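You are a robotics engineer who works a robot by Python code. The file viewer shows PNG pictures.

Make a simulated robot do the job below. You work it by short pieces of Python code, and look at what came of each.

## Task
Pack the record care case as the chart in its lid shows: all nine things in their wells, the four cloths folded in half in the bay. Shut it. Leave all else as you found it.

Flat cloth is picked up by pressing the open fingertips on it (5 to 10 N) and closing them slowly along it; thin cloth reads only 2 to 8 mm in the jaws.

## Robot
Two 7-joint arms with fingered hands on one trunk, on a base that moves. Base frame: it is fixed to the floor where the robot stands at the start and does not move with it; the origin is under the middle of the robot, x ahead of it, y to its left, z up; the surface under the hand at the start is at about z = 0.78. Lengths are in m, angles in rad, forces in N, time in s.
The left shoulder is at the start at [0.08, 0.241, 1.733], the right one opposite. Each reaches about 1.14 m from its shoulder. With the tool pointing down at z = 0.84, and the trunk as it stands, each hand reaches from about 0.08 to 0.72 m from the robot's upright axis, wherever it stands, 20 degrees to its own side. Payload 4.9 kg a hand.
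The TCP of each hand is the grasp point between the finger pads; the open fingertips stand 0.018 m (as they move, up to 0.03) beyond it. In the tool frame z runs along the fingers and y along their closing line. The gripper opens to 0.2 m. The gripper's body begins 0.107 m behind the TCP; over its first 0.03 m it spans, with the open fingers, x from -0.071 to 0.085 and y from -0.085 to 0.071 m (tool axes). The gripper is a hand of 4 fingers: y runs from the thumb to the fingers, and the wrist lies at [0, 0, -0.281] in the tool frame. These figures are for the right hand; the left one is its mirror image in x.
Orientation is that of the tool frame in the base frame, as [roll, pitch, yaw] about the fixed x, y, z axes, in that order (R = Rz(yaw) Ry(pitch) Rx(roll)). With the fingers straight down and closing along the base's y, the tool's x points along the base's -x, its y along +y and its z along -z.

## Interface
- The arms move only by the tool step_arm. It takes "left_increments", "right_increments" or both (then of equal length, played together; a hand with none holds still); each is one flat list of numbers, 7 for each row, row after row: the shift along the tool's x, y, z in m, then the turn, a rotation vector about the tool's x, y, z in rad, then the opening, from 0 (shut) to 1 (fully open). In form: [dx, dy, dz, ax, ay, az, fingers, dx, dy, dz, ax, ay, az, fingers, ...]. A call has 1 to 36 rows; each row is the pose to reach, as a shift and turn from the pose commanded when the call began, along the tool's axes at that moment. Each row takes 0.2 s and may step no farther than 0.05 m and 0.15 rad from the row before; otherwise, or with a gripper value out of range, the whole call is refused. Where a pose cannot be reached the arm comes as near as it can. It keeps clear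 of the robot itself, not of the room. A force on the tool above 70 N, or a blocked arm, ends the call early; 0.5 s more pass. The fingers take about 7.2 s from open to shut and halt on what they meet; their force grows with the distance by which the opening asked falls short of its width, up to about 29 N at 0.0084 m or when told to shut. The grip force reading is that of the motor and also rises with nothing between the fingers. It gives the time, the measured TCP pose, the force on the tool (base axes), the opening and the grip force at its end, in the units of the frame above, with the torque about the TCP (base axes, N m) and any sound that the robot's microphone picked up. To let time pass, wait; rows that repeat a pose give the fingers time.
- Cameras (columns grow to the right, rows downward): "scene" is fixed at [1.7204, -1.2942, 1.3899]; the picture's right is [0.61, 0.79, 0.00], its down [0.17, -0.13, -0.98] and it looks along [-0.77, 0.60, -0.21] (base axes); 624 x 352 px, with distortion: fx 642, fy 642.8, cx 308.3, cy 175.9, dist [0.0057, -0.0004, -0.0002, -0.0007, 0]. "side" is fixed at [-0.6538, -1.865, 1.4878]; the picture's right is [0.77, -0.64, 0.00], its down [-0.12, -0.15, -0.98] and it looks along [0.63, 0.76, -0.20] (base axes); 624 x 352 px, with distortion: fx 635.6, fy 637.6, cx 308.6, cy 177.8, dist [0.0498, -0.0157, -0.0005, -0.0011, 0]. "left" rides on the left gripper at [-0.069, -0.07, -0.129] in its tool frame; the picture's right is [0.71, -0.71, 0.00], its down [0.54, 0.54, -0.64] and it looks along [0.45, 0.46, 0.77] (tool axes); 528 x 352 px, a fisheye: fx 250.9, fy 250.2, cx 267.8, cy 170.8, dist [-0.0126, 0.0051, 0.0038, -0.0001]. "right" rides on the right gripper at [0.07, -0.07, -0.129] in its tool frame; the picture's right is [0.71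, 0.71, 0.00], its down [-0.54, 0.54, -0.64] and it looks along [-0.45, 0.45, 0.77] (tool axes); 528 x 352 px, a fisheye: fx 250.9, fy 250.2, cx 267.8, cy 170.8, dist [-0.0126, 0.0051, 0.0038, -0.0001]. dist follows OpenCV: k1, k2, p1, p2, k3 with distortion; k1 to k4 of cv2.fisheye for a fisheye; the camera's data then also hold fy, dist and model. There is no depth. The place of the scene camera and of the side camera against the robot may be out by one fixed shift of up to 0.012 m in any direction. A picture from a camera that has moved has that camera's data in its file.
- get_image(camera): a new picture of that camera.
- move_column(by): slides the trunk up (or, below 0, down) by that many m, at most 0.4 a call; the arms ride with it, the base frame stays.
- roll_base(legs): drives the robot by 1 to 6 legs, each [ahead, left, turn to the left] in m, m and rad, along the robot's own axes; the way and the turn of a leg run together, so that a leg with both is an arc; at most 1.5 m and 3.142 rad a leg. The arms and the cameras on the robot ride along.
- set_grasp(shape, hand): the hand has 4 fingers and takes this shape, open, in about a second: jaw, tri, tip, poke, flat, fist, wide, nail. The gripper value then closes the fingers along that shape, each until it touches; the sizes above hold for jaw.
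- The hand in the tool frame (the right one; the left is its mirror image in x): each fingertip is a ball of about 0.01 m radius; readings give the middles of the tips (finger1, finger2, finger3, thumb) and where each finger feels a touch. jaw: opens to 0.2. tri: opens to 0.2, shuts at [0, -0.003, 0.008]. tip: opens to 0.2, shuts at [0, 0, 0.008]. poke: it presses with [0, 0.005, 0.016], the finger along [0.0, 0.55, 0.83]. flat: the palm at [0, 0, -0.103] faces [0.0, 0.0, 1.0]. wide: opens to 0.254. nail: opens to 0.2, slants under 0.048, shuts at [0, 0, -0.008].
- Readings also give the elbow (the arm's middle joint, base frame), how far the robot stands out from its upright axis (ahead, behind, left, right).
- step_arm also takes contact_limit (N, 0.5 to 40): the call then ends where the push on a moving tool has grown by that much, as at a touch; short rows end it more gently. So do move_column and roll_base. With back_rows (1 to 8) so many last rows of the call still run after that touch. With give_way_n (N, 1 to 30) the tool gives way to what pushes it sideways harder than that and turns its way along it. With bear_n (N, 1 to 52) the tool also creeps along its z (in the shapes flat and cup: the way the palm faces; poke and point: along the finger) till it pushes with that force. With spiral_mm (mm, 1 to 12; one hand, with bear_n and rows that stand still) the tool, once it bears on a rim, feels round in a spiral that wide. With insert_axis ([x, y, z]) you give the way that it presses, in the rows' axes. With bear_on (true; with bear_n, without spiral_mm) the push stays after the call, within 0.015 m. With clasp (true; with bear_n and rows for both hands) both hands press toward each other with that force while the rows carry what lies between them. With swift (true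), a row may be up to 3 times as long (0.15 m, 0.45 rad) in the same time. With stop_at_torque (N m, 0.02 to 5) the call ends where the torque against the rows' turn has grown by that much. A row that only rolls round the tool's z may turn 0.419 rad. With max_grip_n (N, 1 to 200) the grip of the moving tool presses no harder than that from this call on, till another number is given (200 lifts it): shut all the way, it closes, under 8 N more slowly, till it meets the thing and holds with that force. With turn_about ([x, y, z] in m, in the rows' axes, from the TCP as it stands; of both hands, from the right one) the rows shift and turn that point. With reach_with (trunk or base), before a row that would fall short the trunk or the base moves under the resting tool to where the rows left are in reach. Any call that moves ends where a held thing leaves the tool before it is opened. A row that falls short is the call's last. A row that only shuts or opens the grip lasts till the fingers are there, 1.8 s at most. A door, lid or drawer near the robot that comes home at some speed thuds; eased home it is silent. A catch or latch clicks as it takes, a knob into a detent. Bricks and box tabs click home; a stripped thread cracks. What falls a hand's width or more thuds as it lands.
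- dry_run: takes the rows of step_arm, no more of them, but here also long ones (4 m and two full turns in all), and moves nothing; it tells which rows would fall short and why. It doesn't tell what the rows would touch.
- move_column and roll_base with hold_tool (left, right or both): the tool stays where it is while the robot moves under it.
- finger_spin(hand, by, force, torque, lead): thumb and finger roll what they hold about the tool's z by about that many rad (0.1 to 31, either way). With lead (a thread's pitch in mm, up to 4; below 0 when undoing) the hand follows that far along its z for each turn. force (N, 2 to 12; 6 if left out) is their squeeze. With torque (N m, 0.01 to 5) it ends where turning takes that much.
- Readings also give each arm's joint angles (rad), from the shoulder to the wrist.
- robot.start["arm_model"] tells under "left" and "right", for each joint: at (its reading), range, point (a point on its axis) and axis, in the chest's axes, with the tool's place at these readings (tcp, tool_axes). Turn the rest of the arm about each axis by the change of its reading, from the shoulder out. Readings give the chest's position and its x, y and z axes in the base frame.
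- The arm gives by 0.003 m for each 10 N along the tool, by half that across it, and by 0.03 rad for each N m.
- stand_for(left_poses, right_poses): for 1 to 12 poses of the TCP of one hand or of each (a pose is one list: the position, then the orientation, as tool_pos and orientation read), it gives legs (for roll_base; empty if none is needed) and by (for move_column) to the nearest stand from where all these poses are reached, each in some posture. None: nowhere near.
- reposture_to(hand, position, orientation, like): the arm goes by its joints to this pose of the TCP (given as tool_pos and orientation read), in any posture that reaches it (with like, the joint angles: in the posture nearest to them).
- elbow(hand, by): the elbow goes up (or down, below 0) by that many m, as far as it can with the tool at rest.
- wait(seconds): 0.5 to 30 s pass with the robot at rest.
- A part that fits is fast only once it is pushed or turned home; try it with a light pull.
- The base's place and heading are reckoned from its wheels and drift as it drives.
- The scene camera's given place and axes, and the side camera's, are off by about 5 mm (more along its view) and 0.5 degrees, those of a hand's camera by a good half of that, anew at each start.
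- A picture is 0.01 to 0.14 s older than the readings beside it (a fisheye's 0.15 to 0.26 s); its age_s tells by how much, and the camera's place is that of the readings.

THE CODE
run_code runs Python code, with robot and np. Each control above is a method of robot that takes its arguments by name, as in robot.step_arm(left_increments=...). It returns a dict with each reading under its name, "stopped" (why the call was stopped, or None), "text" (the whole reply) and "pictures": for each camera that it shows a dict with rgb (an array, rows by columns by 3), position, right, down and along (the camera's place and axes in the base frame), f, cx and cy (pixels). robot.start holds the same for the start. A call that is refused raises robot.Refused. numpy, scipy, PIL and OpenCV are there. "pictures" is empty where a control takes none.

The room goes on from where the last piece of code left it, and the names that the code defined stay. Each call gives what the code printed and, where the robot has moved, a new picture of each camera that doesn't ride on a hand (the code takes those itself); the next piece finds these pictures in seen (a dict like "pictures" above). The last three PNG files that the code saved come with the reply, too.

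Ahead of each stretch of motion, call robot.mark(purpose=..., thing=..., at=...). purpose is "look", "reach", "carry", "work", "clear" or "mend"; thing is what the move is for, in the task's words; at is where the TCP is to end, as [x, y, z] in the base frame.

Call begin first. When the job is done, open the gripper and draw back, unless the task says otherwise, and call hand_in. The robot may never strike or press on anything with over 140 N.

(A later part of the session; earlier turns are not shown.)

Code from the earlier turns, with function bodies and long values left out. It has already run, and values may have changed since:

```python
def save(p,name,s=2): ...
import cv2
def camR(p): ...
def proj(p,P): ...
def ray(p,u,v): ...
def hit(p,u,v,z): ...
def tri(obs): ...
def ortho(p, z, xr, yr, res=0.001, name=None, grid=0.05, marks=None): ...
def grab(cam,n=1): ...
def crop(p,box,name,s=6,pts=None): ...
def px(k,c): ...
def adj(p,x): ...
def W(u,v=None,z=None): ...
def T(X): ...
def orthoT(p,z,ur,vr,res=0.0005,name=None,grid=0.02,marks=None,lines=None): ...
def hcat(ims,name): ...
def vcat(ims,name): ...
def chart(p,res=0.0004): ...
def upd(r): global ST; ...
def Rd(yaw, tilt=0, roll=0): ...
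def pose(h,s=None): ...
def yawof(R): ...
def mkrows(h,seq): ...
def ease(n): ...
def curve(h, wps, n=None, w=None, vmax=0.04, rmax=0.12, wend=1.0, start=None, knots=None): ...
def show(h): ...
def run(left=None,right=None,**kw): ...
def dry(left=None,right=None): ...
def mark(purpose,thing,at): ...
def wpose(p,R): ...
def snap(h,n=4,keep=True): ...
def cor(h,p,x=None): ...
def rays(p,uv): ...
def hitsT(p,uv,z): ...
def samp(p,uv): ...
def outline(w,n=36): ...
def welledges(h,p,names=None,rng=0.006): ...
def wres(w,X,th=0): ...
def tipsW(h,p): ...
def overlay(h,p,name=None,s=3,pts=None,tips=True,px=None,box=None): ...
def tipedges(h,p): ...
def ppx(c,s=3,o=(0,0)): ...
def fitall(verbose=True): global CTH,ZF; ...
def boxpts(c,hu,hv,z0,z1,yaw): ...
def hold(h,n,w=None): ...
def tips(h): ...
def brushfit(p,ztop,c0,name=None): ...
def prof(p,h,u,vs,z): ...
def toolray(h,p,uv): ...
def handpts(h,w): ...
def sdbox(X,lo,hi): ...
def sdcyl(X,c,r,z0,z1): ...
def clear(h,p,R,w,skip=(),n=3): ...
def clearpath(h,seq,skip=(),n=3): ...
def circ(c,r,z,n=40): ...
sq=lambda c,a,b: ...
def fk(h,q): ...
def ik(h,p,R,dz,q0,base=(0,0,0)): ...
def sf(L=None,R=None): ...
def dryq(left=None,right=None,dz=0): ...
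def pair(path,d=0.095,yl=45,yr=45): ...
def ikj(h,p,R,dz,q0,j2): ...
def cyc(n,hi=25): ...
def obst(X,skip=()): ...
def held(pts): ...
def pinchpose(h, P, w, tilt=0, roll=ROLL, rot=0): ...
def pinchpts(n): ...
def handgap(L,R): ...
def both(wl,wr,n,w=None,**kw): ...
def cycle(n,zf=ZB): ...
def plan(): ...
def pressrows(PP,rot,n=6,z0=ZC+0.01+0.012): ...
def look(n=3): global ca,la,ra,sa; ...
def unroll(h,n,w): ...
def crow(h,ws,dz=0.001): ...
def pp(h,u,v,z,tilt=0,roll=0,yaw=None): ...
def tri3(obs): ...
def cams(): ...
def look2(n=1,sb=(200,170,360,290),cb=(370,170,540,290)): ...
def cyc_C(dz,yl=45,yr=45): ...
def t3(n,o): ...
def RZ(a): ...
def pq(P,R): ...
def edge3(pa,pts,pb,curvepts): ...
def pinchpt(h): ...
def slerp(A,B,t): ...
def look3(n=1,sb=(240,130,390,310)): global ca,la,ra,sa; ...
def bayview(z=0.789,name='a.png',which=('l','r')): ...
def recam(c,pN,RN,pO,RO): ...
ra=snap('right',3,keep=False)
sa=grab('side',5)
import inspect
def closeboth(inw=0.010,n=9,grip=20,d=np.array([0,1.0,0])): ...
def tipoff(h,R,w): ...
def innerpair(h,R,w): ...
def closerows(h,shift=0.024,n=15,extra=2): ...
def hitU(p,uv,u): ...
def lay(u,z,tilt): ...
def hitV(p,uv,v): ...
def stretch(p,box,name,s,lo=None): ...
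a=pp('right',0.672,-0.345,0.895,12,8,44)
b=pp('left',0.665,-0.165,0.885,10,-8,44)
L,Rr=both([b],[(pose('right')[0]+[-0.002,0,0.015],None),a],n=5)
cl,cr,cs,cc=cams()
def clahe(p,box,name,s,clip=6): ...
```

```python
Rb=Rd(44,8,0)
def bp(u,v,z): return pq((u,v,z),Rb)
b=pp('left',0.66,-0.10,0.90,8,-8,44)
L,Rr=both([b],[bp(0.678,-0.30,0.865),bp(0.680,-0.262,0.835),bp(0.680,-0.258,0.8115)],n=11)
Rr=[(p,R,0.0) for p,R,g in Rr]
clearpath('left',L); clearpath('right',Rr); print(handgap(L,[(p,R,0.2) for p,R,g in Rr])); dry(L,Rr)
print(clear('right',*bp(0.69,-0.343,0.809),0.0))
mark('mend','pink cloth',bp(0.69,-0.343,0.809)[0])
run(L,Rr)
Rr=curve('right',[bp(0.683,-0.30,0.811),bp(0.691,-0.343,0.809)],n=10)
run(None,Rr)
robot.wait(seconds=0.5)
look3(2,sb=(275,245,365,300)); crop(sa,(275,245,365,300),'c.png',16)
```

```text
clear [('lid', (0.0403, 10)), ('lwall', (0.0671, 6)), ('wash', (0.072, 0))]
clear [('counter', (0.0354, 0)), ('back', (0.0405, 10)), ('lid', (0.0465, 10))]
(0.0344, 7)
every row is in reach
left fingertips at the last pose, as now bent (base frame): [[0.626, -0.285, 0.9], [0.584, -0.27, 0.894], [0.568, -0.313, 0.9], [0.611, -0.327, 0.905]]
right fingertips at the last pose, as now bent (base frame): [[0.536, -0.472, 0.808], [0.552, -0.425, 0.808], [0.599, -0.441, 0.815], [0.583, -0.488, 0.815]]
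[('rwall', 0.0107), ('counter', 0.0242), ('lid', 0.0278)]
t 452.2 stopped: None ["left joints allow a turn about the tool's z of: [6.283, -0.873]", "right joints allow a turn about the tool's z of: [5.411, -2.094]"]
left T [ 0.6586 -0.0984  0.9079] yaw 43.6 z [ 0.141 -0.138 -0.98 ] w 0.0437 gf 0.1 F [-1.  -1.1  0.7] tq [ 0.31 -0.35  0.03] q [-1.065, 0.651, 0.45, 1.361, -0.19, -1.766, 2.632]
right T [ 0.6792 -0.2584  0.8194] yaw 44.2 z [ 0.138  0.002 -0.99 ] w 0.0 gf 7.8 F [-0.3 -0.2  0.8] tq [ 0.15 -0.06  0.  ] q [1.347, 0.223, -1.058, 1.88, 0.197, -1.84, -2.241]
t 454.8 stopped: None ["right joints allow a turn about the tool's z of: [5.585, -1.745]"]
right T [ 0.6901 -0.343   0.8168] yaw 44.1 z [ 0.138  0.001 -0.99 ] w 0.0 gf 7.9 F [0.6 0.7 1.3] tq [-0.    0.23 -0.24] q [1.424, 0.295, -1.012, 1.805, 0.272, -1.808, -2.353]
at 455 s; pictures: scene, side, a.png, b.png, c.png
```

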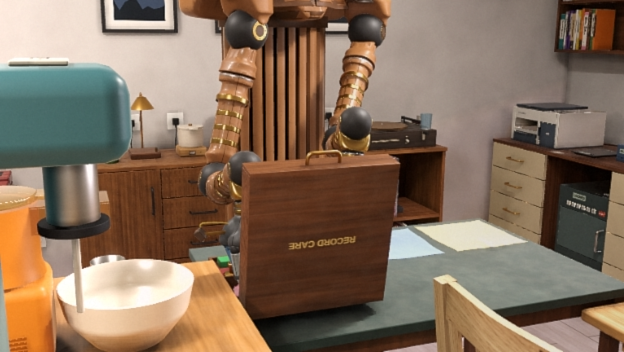

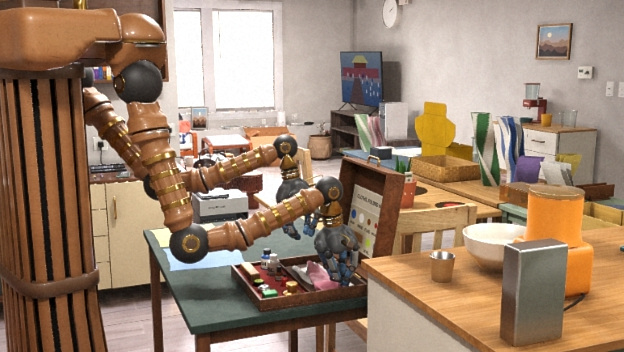

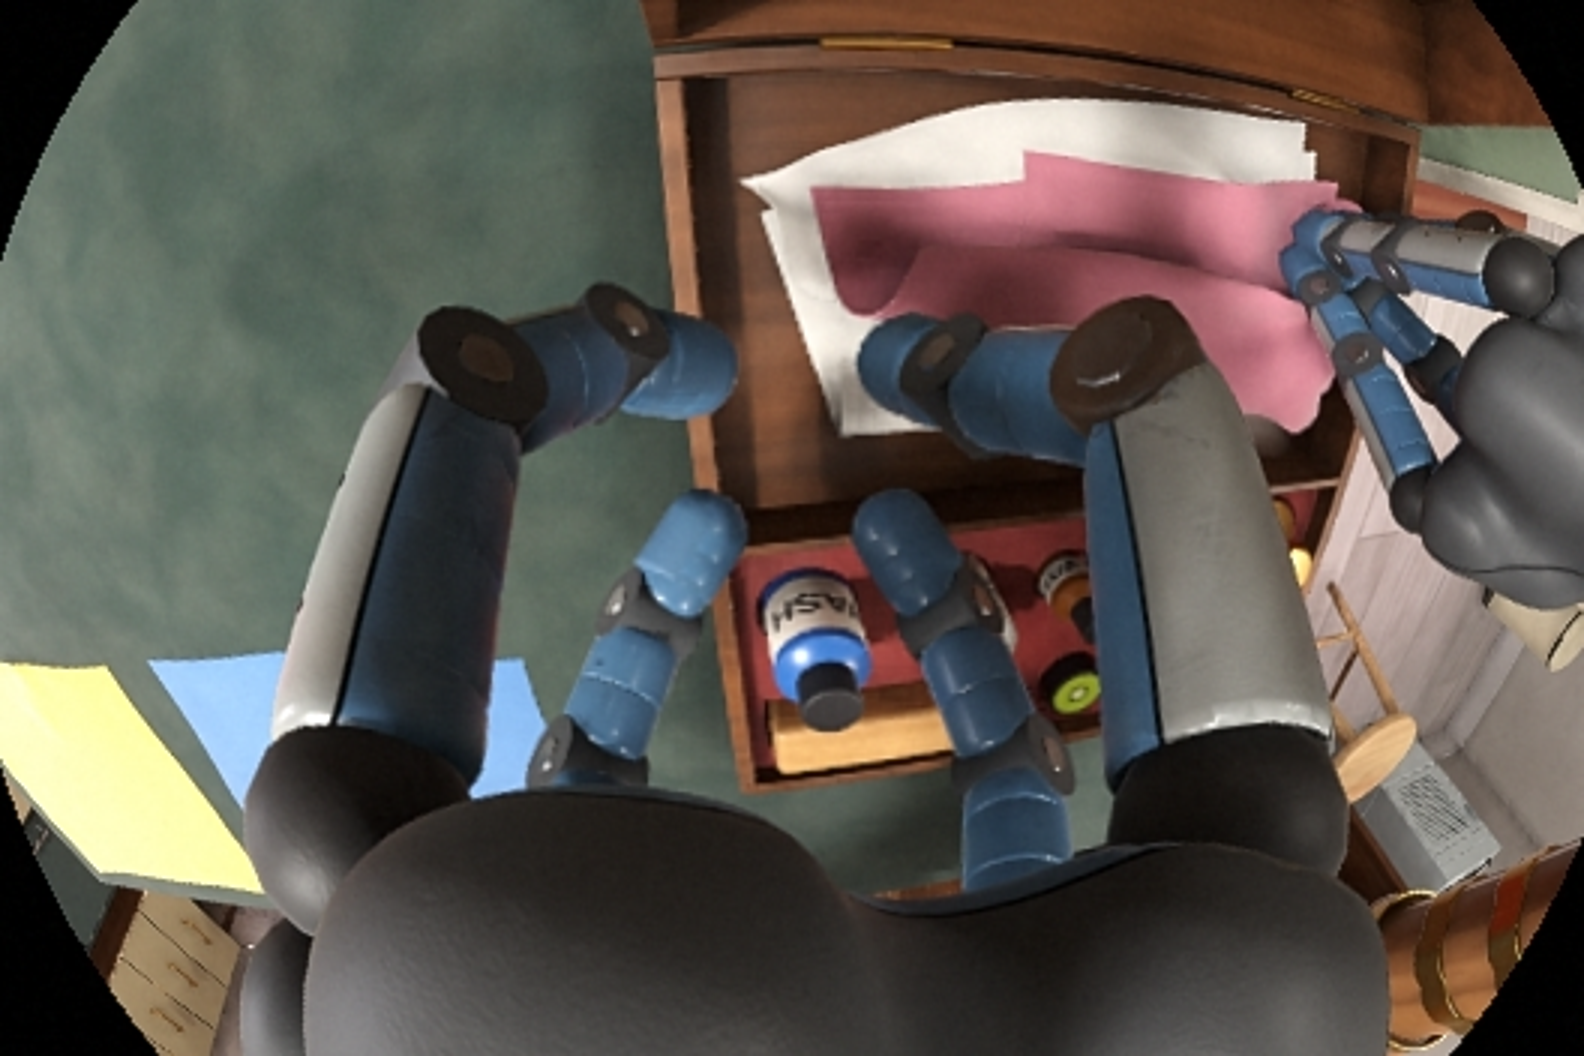

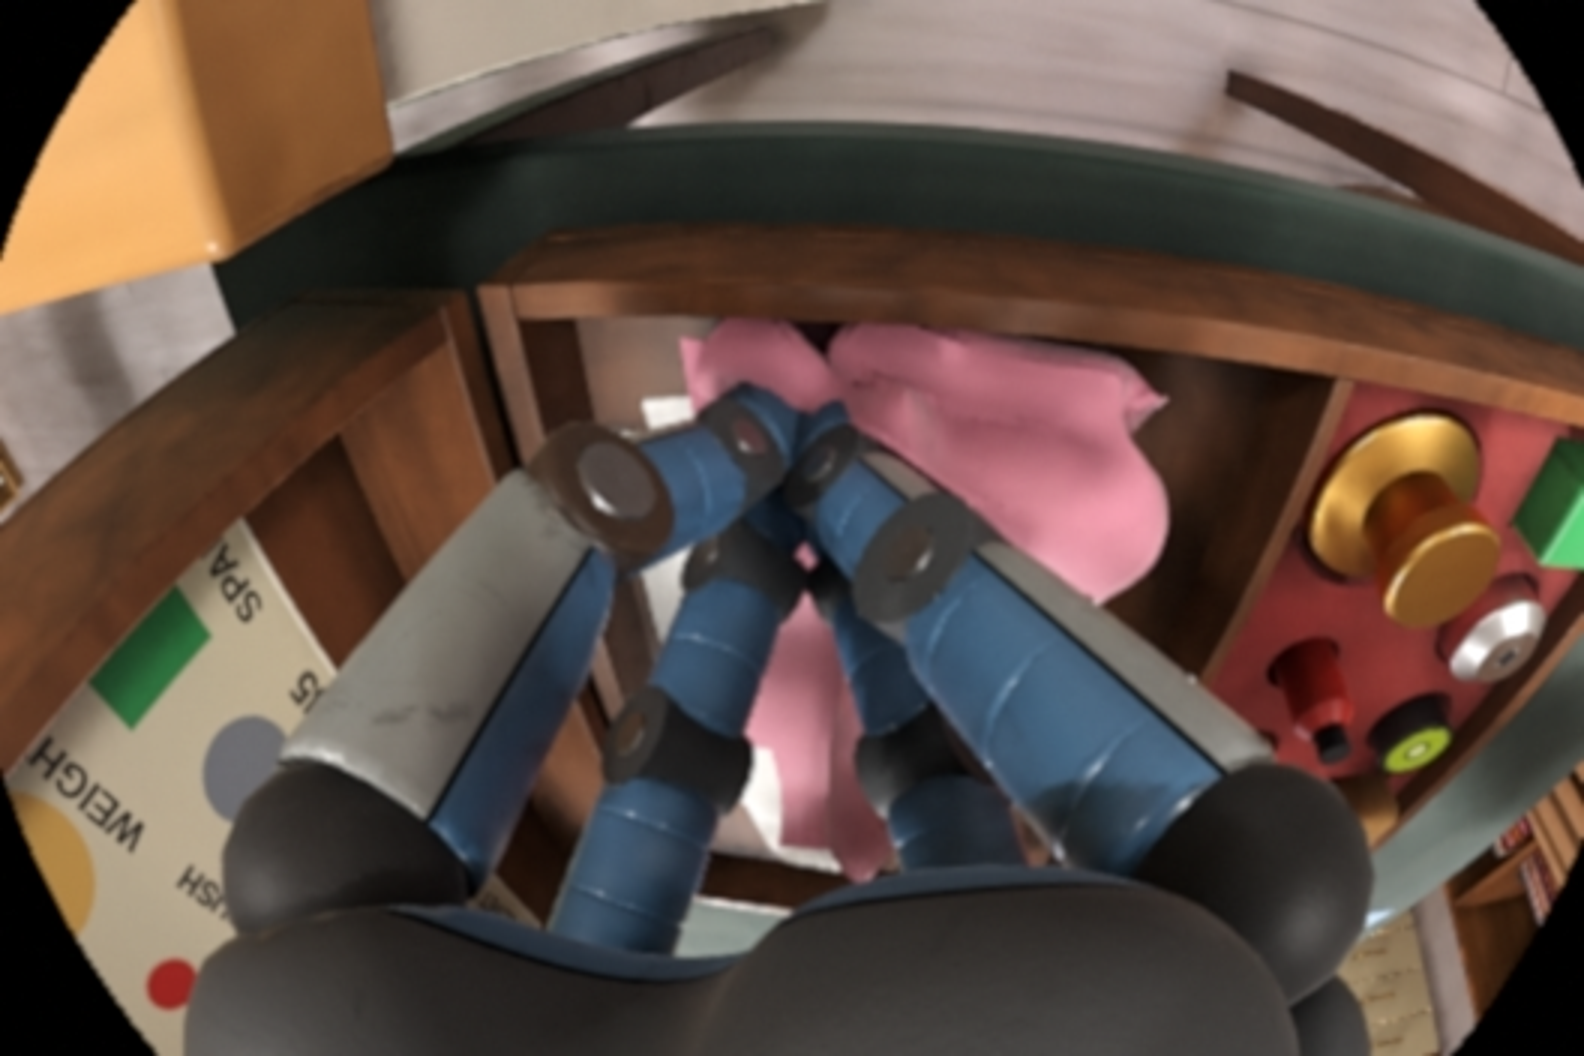

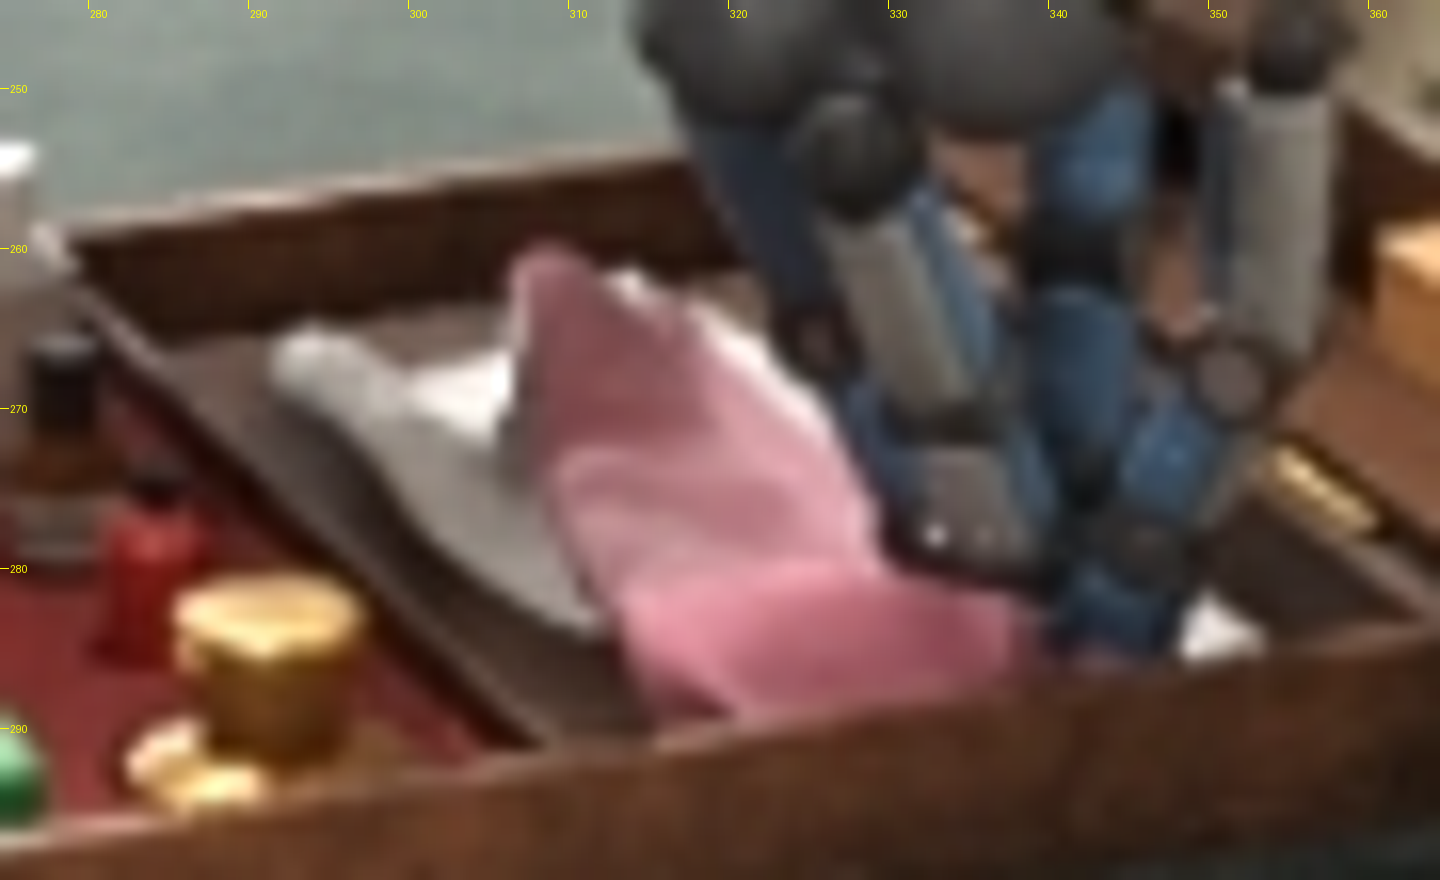

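```python
look3(4,sb=(275,245,365,300)); cl,cr,cs,cc=cams()
bayview(0.80,'a.png')
clahe(la,(240,35,470,155),'b.png',7,clip=4)
crop(ra,(205,90,405,305),'c.png',6)
```

```text
at 455 s; pictures: a.png, b.png, c.png
```

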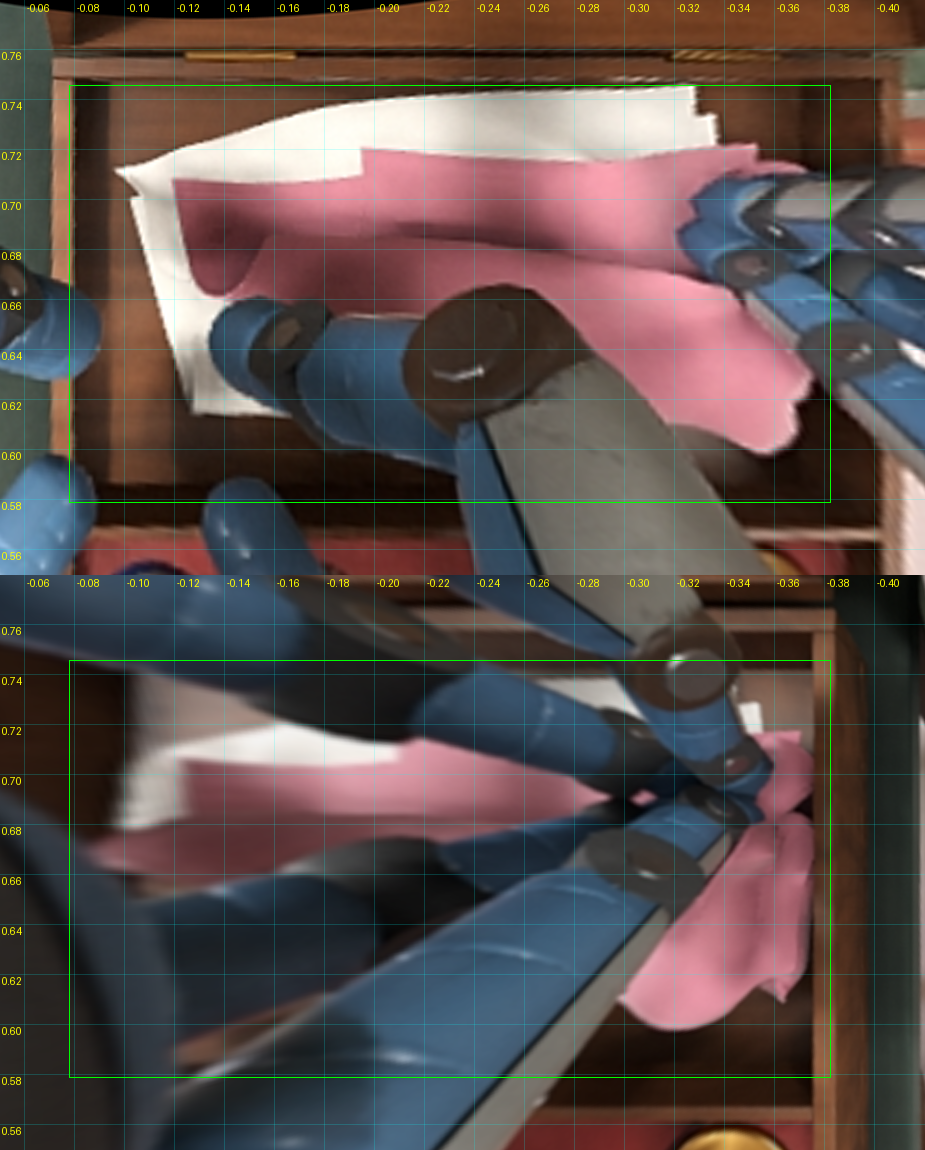

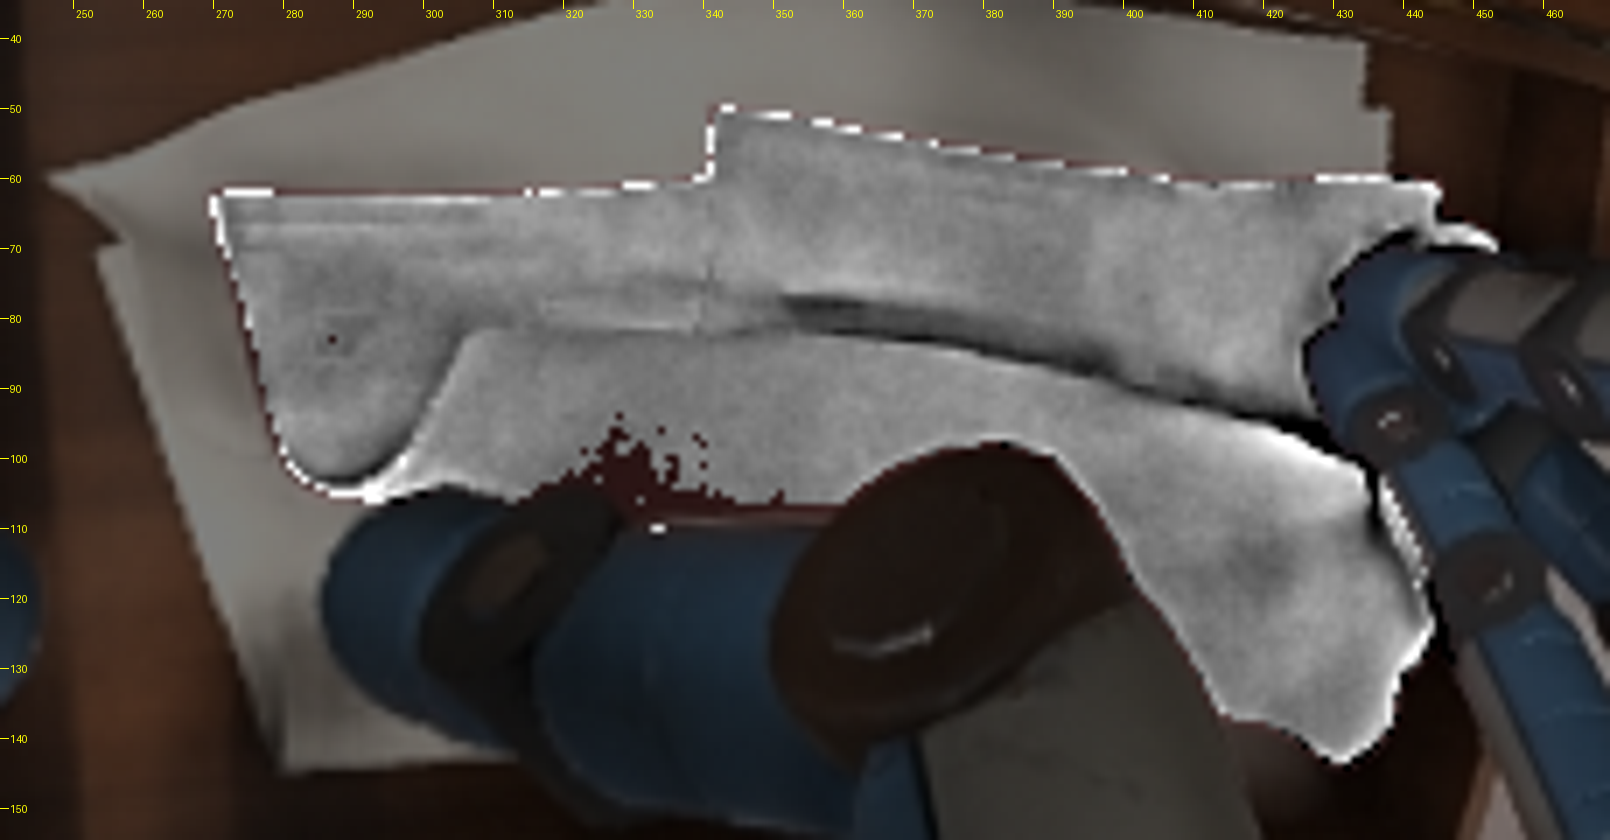

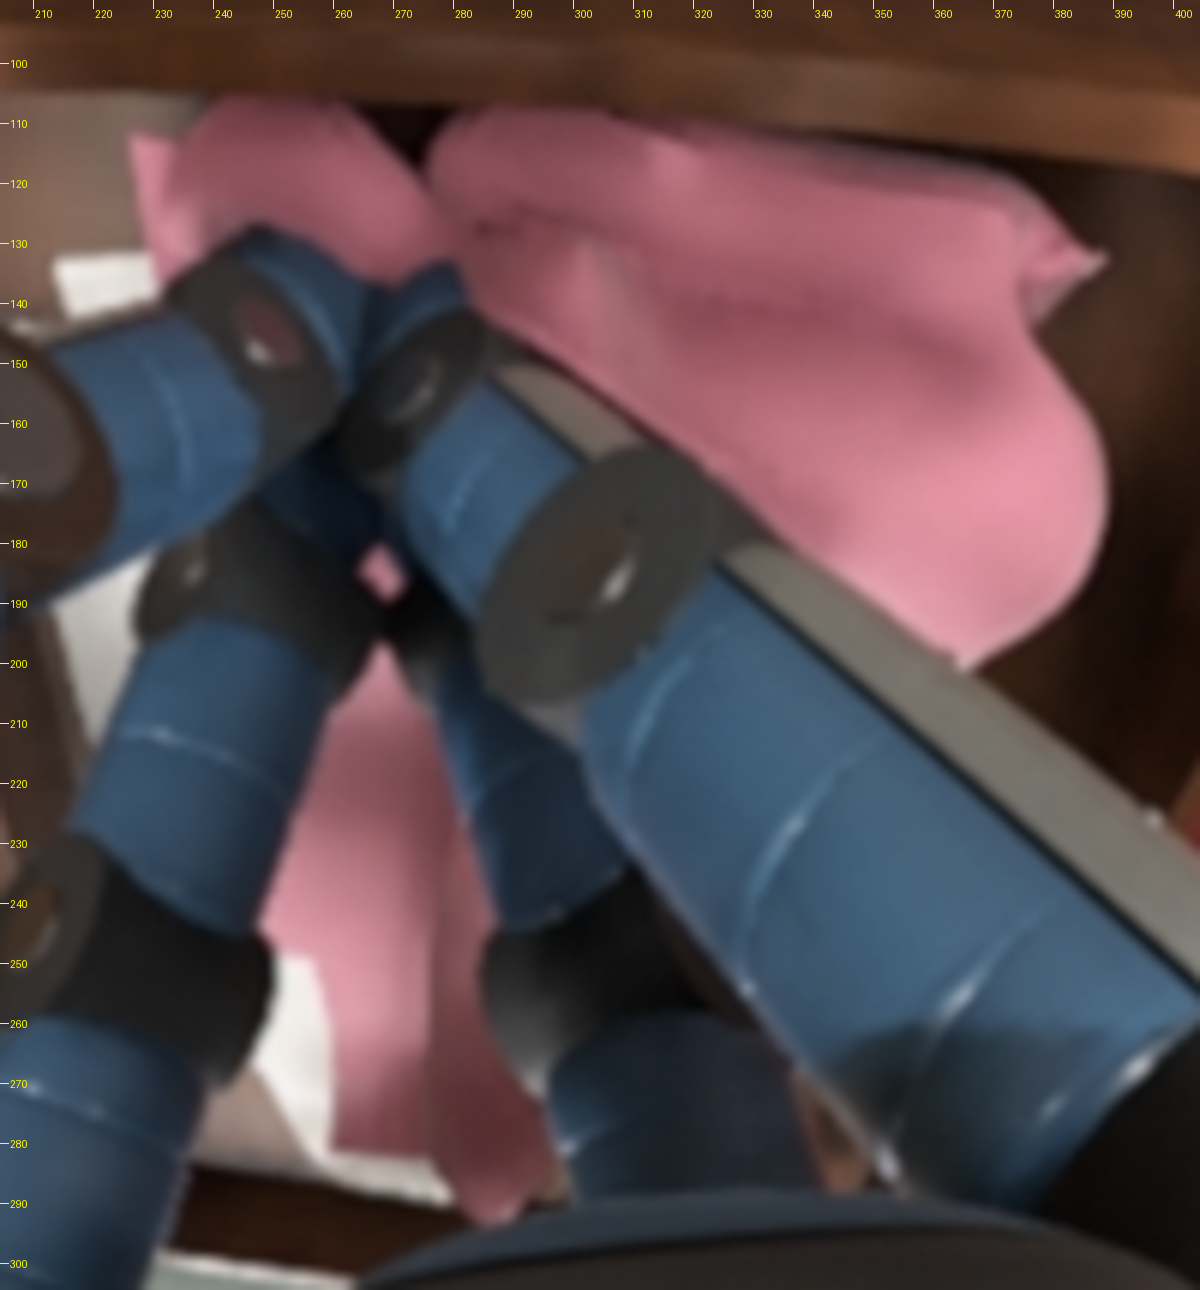

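```python
for nm,obs in [('loop',[(cl,(288,105)),(cs,(307,261))]),('loop2',[(cl,(293,104)),(cs,(309,259.7))]),('loop3',[(cl,(293,104)),(cr,(286,293))]),('F',[(cl,(306,82)),(cr,(277,283))]),('F2',[(cl,(306,82)),(cs,(317.5,264.5))]),
 ('BL',[(cl,(270,62.5)),(cr,(259.5,281))]),('TL',[(cl,(341.5,50)),(cr,(246,246))])]:
    print(nm,tri3(obs))
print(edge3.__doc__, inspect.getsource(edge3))
crop(sa,(285,252,335,295),'a.png',26)
crop(la,(255,50,345,135),'b.png',13)
```

```text
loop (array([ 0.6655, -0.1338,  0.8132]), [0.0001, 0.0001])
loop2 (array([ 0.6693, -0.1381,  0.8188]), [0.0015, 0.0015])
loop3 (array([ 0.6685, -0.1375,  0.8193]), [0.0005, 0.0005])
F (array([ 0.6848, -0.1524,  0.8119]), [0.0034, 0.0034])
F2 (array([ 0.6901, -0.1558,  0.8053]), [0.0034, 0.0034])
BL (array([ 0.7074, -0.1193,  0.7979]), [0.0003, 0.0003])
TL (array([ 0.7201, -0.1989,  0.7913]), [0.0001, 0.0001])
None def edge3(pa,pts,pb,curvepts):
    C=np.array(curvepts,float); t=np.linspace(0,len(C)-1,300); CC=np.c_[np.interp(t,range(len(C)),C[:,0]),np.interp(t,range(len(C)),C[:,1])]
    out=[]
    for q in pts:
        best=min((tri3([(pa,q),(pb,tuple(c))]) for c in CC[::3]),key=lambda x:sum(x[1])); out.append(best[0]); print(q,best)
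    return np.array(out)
at 455 s; pictures: a.png, b.png
```

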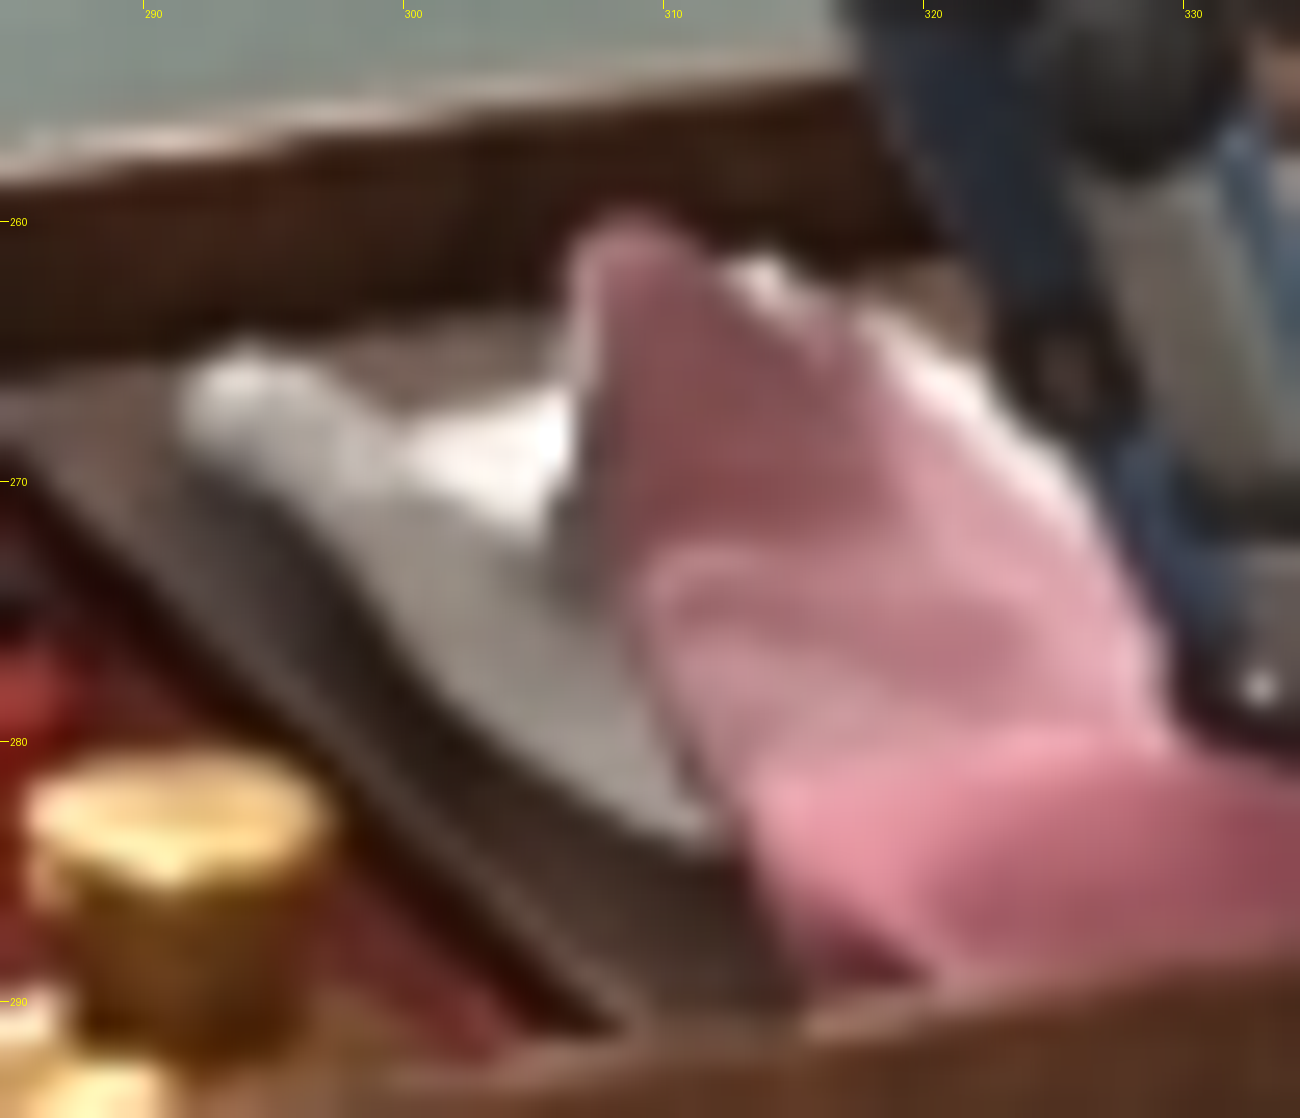

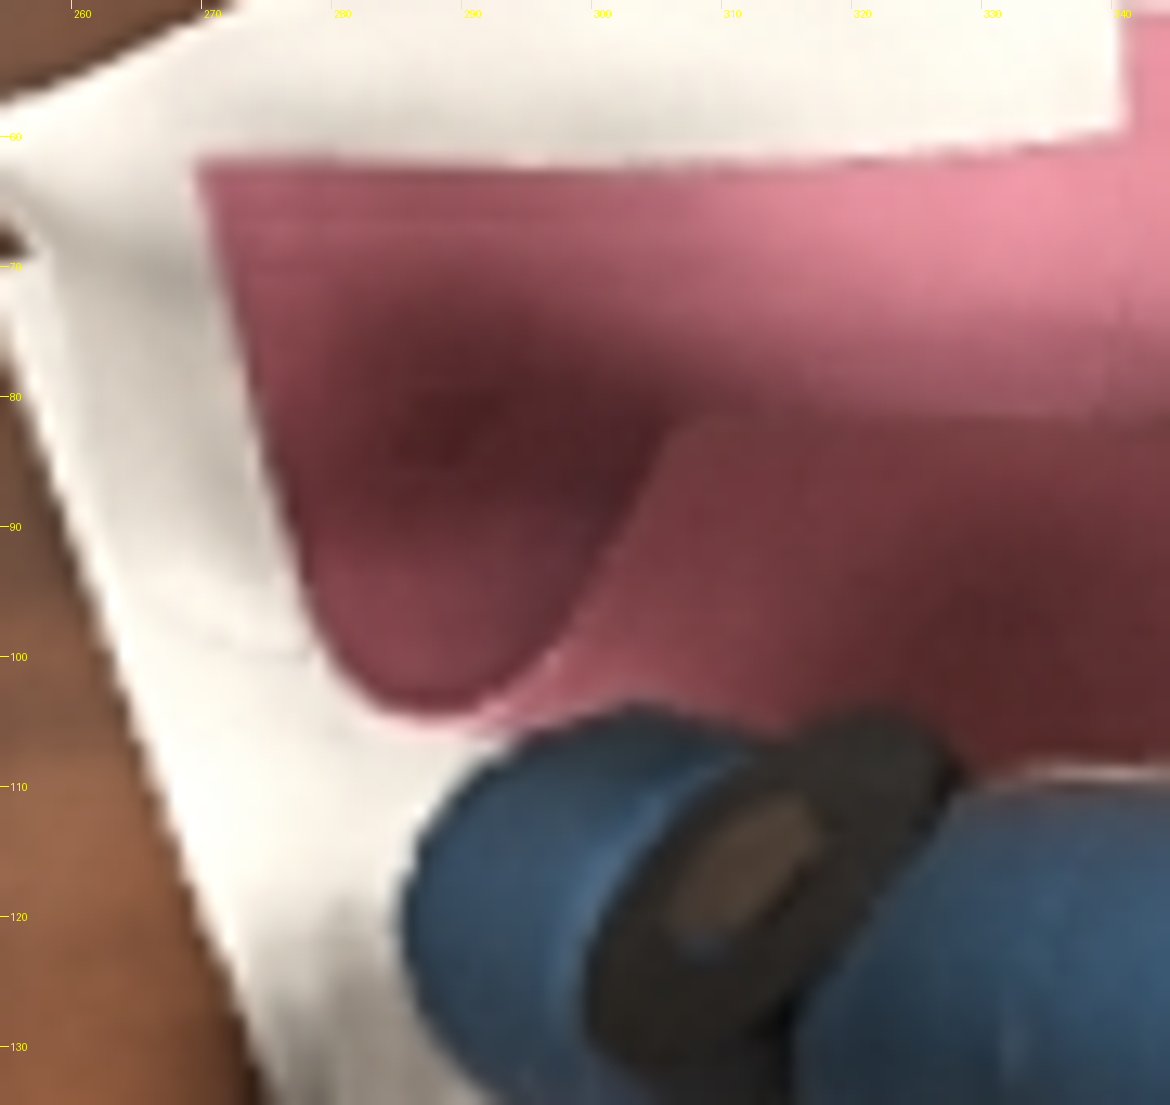

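```python
Ru=Rd(44,0,0)
g0=pq((0.676,-0.152,0.845),Ru); g1=pq((0.676,-0.152,0.8115),Ru)
pr,Rr_=pose('right')
rt=pp('right',0.60,-0.40,0.96,10,12,44)
L,Rr=both([((0.668,-0.125,0.89),None),g0,g1],[(pr+[0,0.003,0.04],Rr_),((0.66,-0.355,0.92),None),rt],n=10)
L=[(p,R,0.04/0.2) for p,R,g in L]
clearpath('left',L); clearpath('right',Rr); print(handgap(L,Rr)); dry(L,Rr)
mark('mend','pink cloth',g1[0])
run(L,Rr)
robot.wait(seconds=0.5)
look3(2,sb=(275,245,365,300)); crop(sa,(275,245,365,300),'c.png',16)
```

```text
clear [('back', (0.0304, 9)), ('lid', (0.032, 9)), ('lwall', (0.0338, 9))]
clear [('rwall', (0.0183, 0)), ('counter', (0.0265, 0)), ('lid', (0.0286, 0))]
(0.0989, 3)
every row is in reach
left fingertips at the last pose, as now bent (base frame): [[0.624, -0.339, 0.811], [0.582, -0.325, 0.812], [0.567, -0.367, 0.812], [0.61, -0.382, 0.811]]
right fingertips at the last pose, as now bent (base frame): [[0.441, -0.569, 0.954], [0.443, -0.554, 0.954], [0.455, -0.562, 0.958], [0.453, -0.575, 0.956]]
t 457.8 stopped: None ["left joints allow a turn about the tool's z of: [6.109, -0.349]", "right joints allow a turn about the tool's z of: [5.236, -0.698]"]
left T [ 0.6758 -0.1526  0.8196] yaw 44.2 z [-0.003 -0.    -1.   ] w 0.0392 gf 0.1 F [-0.4  1.1  1.2] tq [-0.23  0.07  0.24] q [-0.99, 0.899, 0.4, 0.682, -0.307, -1.539, 2.77]
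right T [ 0.599  -0.4019  0.9671] yaw 45.3 z [ 0.172  0.206 -0.963] w 0.0 gf 3.5 F [-0.9  1.   1.2] tq [-0.23 -0.11 -0.19] q [1.864, 0.517, -1.213, 2.114, 0.84, -2.018, -2.234]
at 458 s; pictures: scene, side, a.png, b.png, c.png
```

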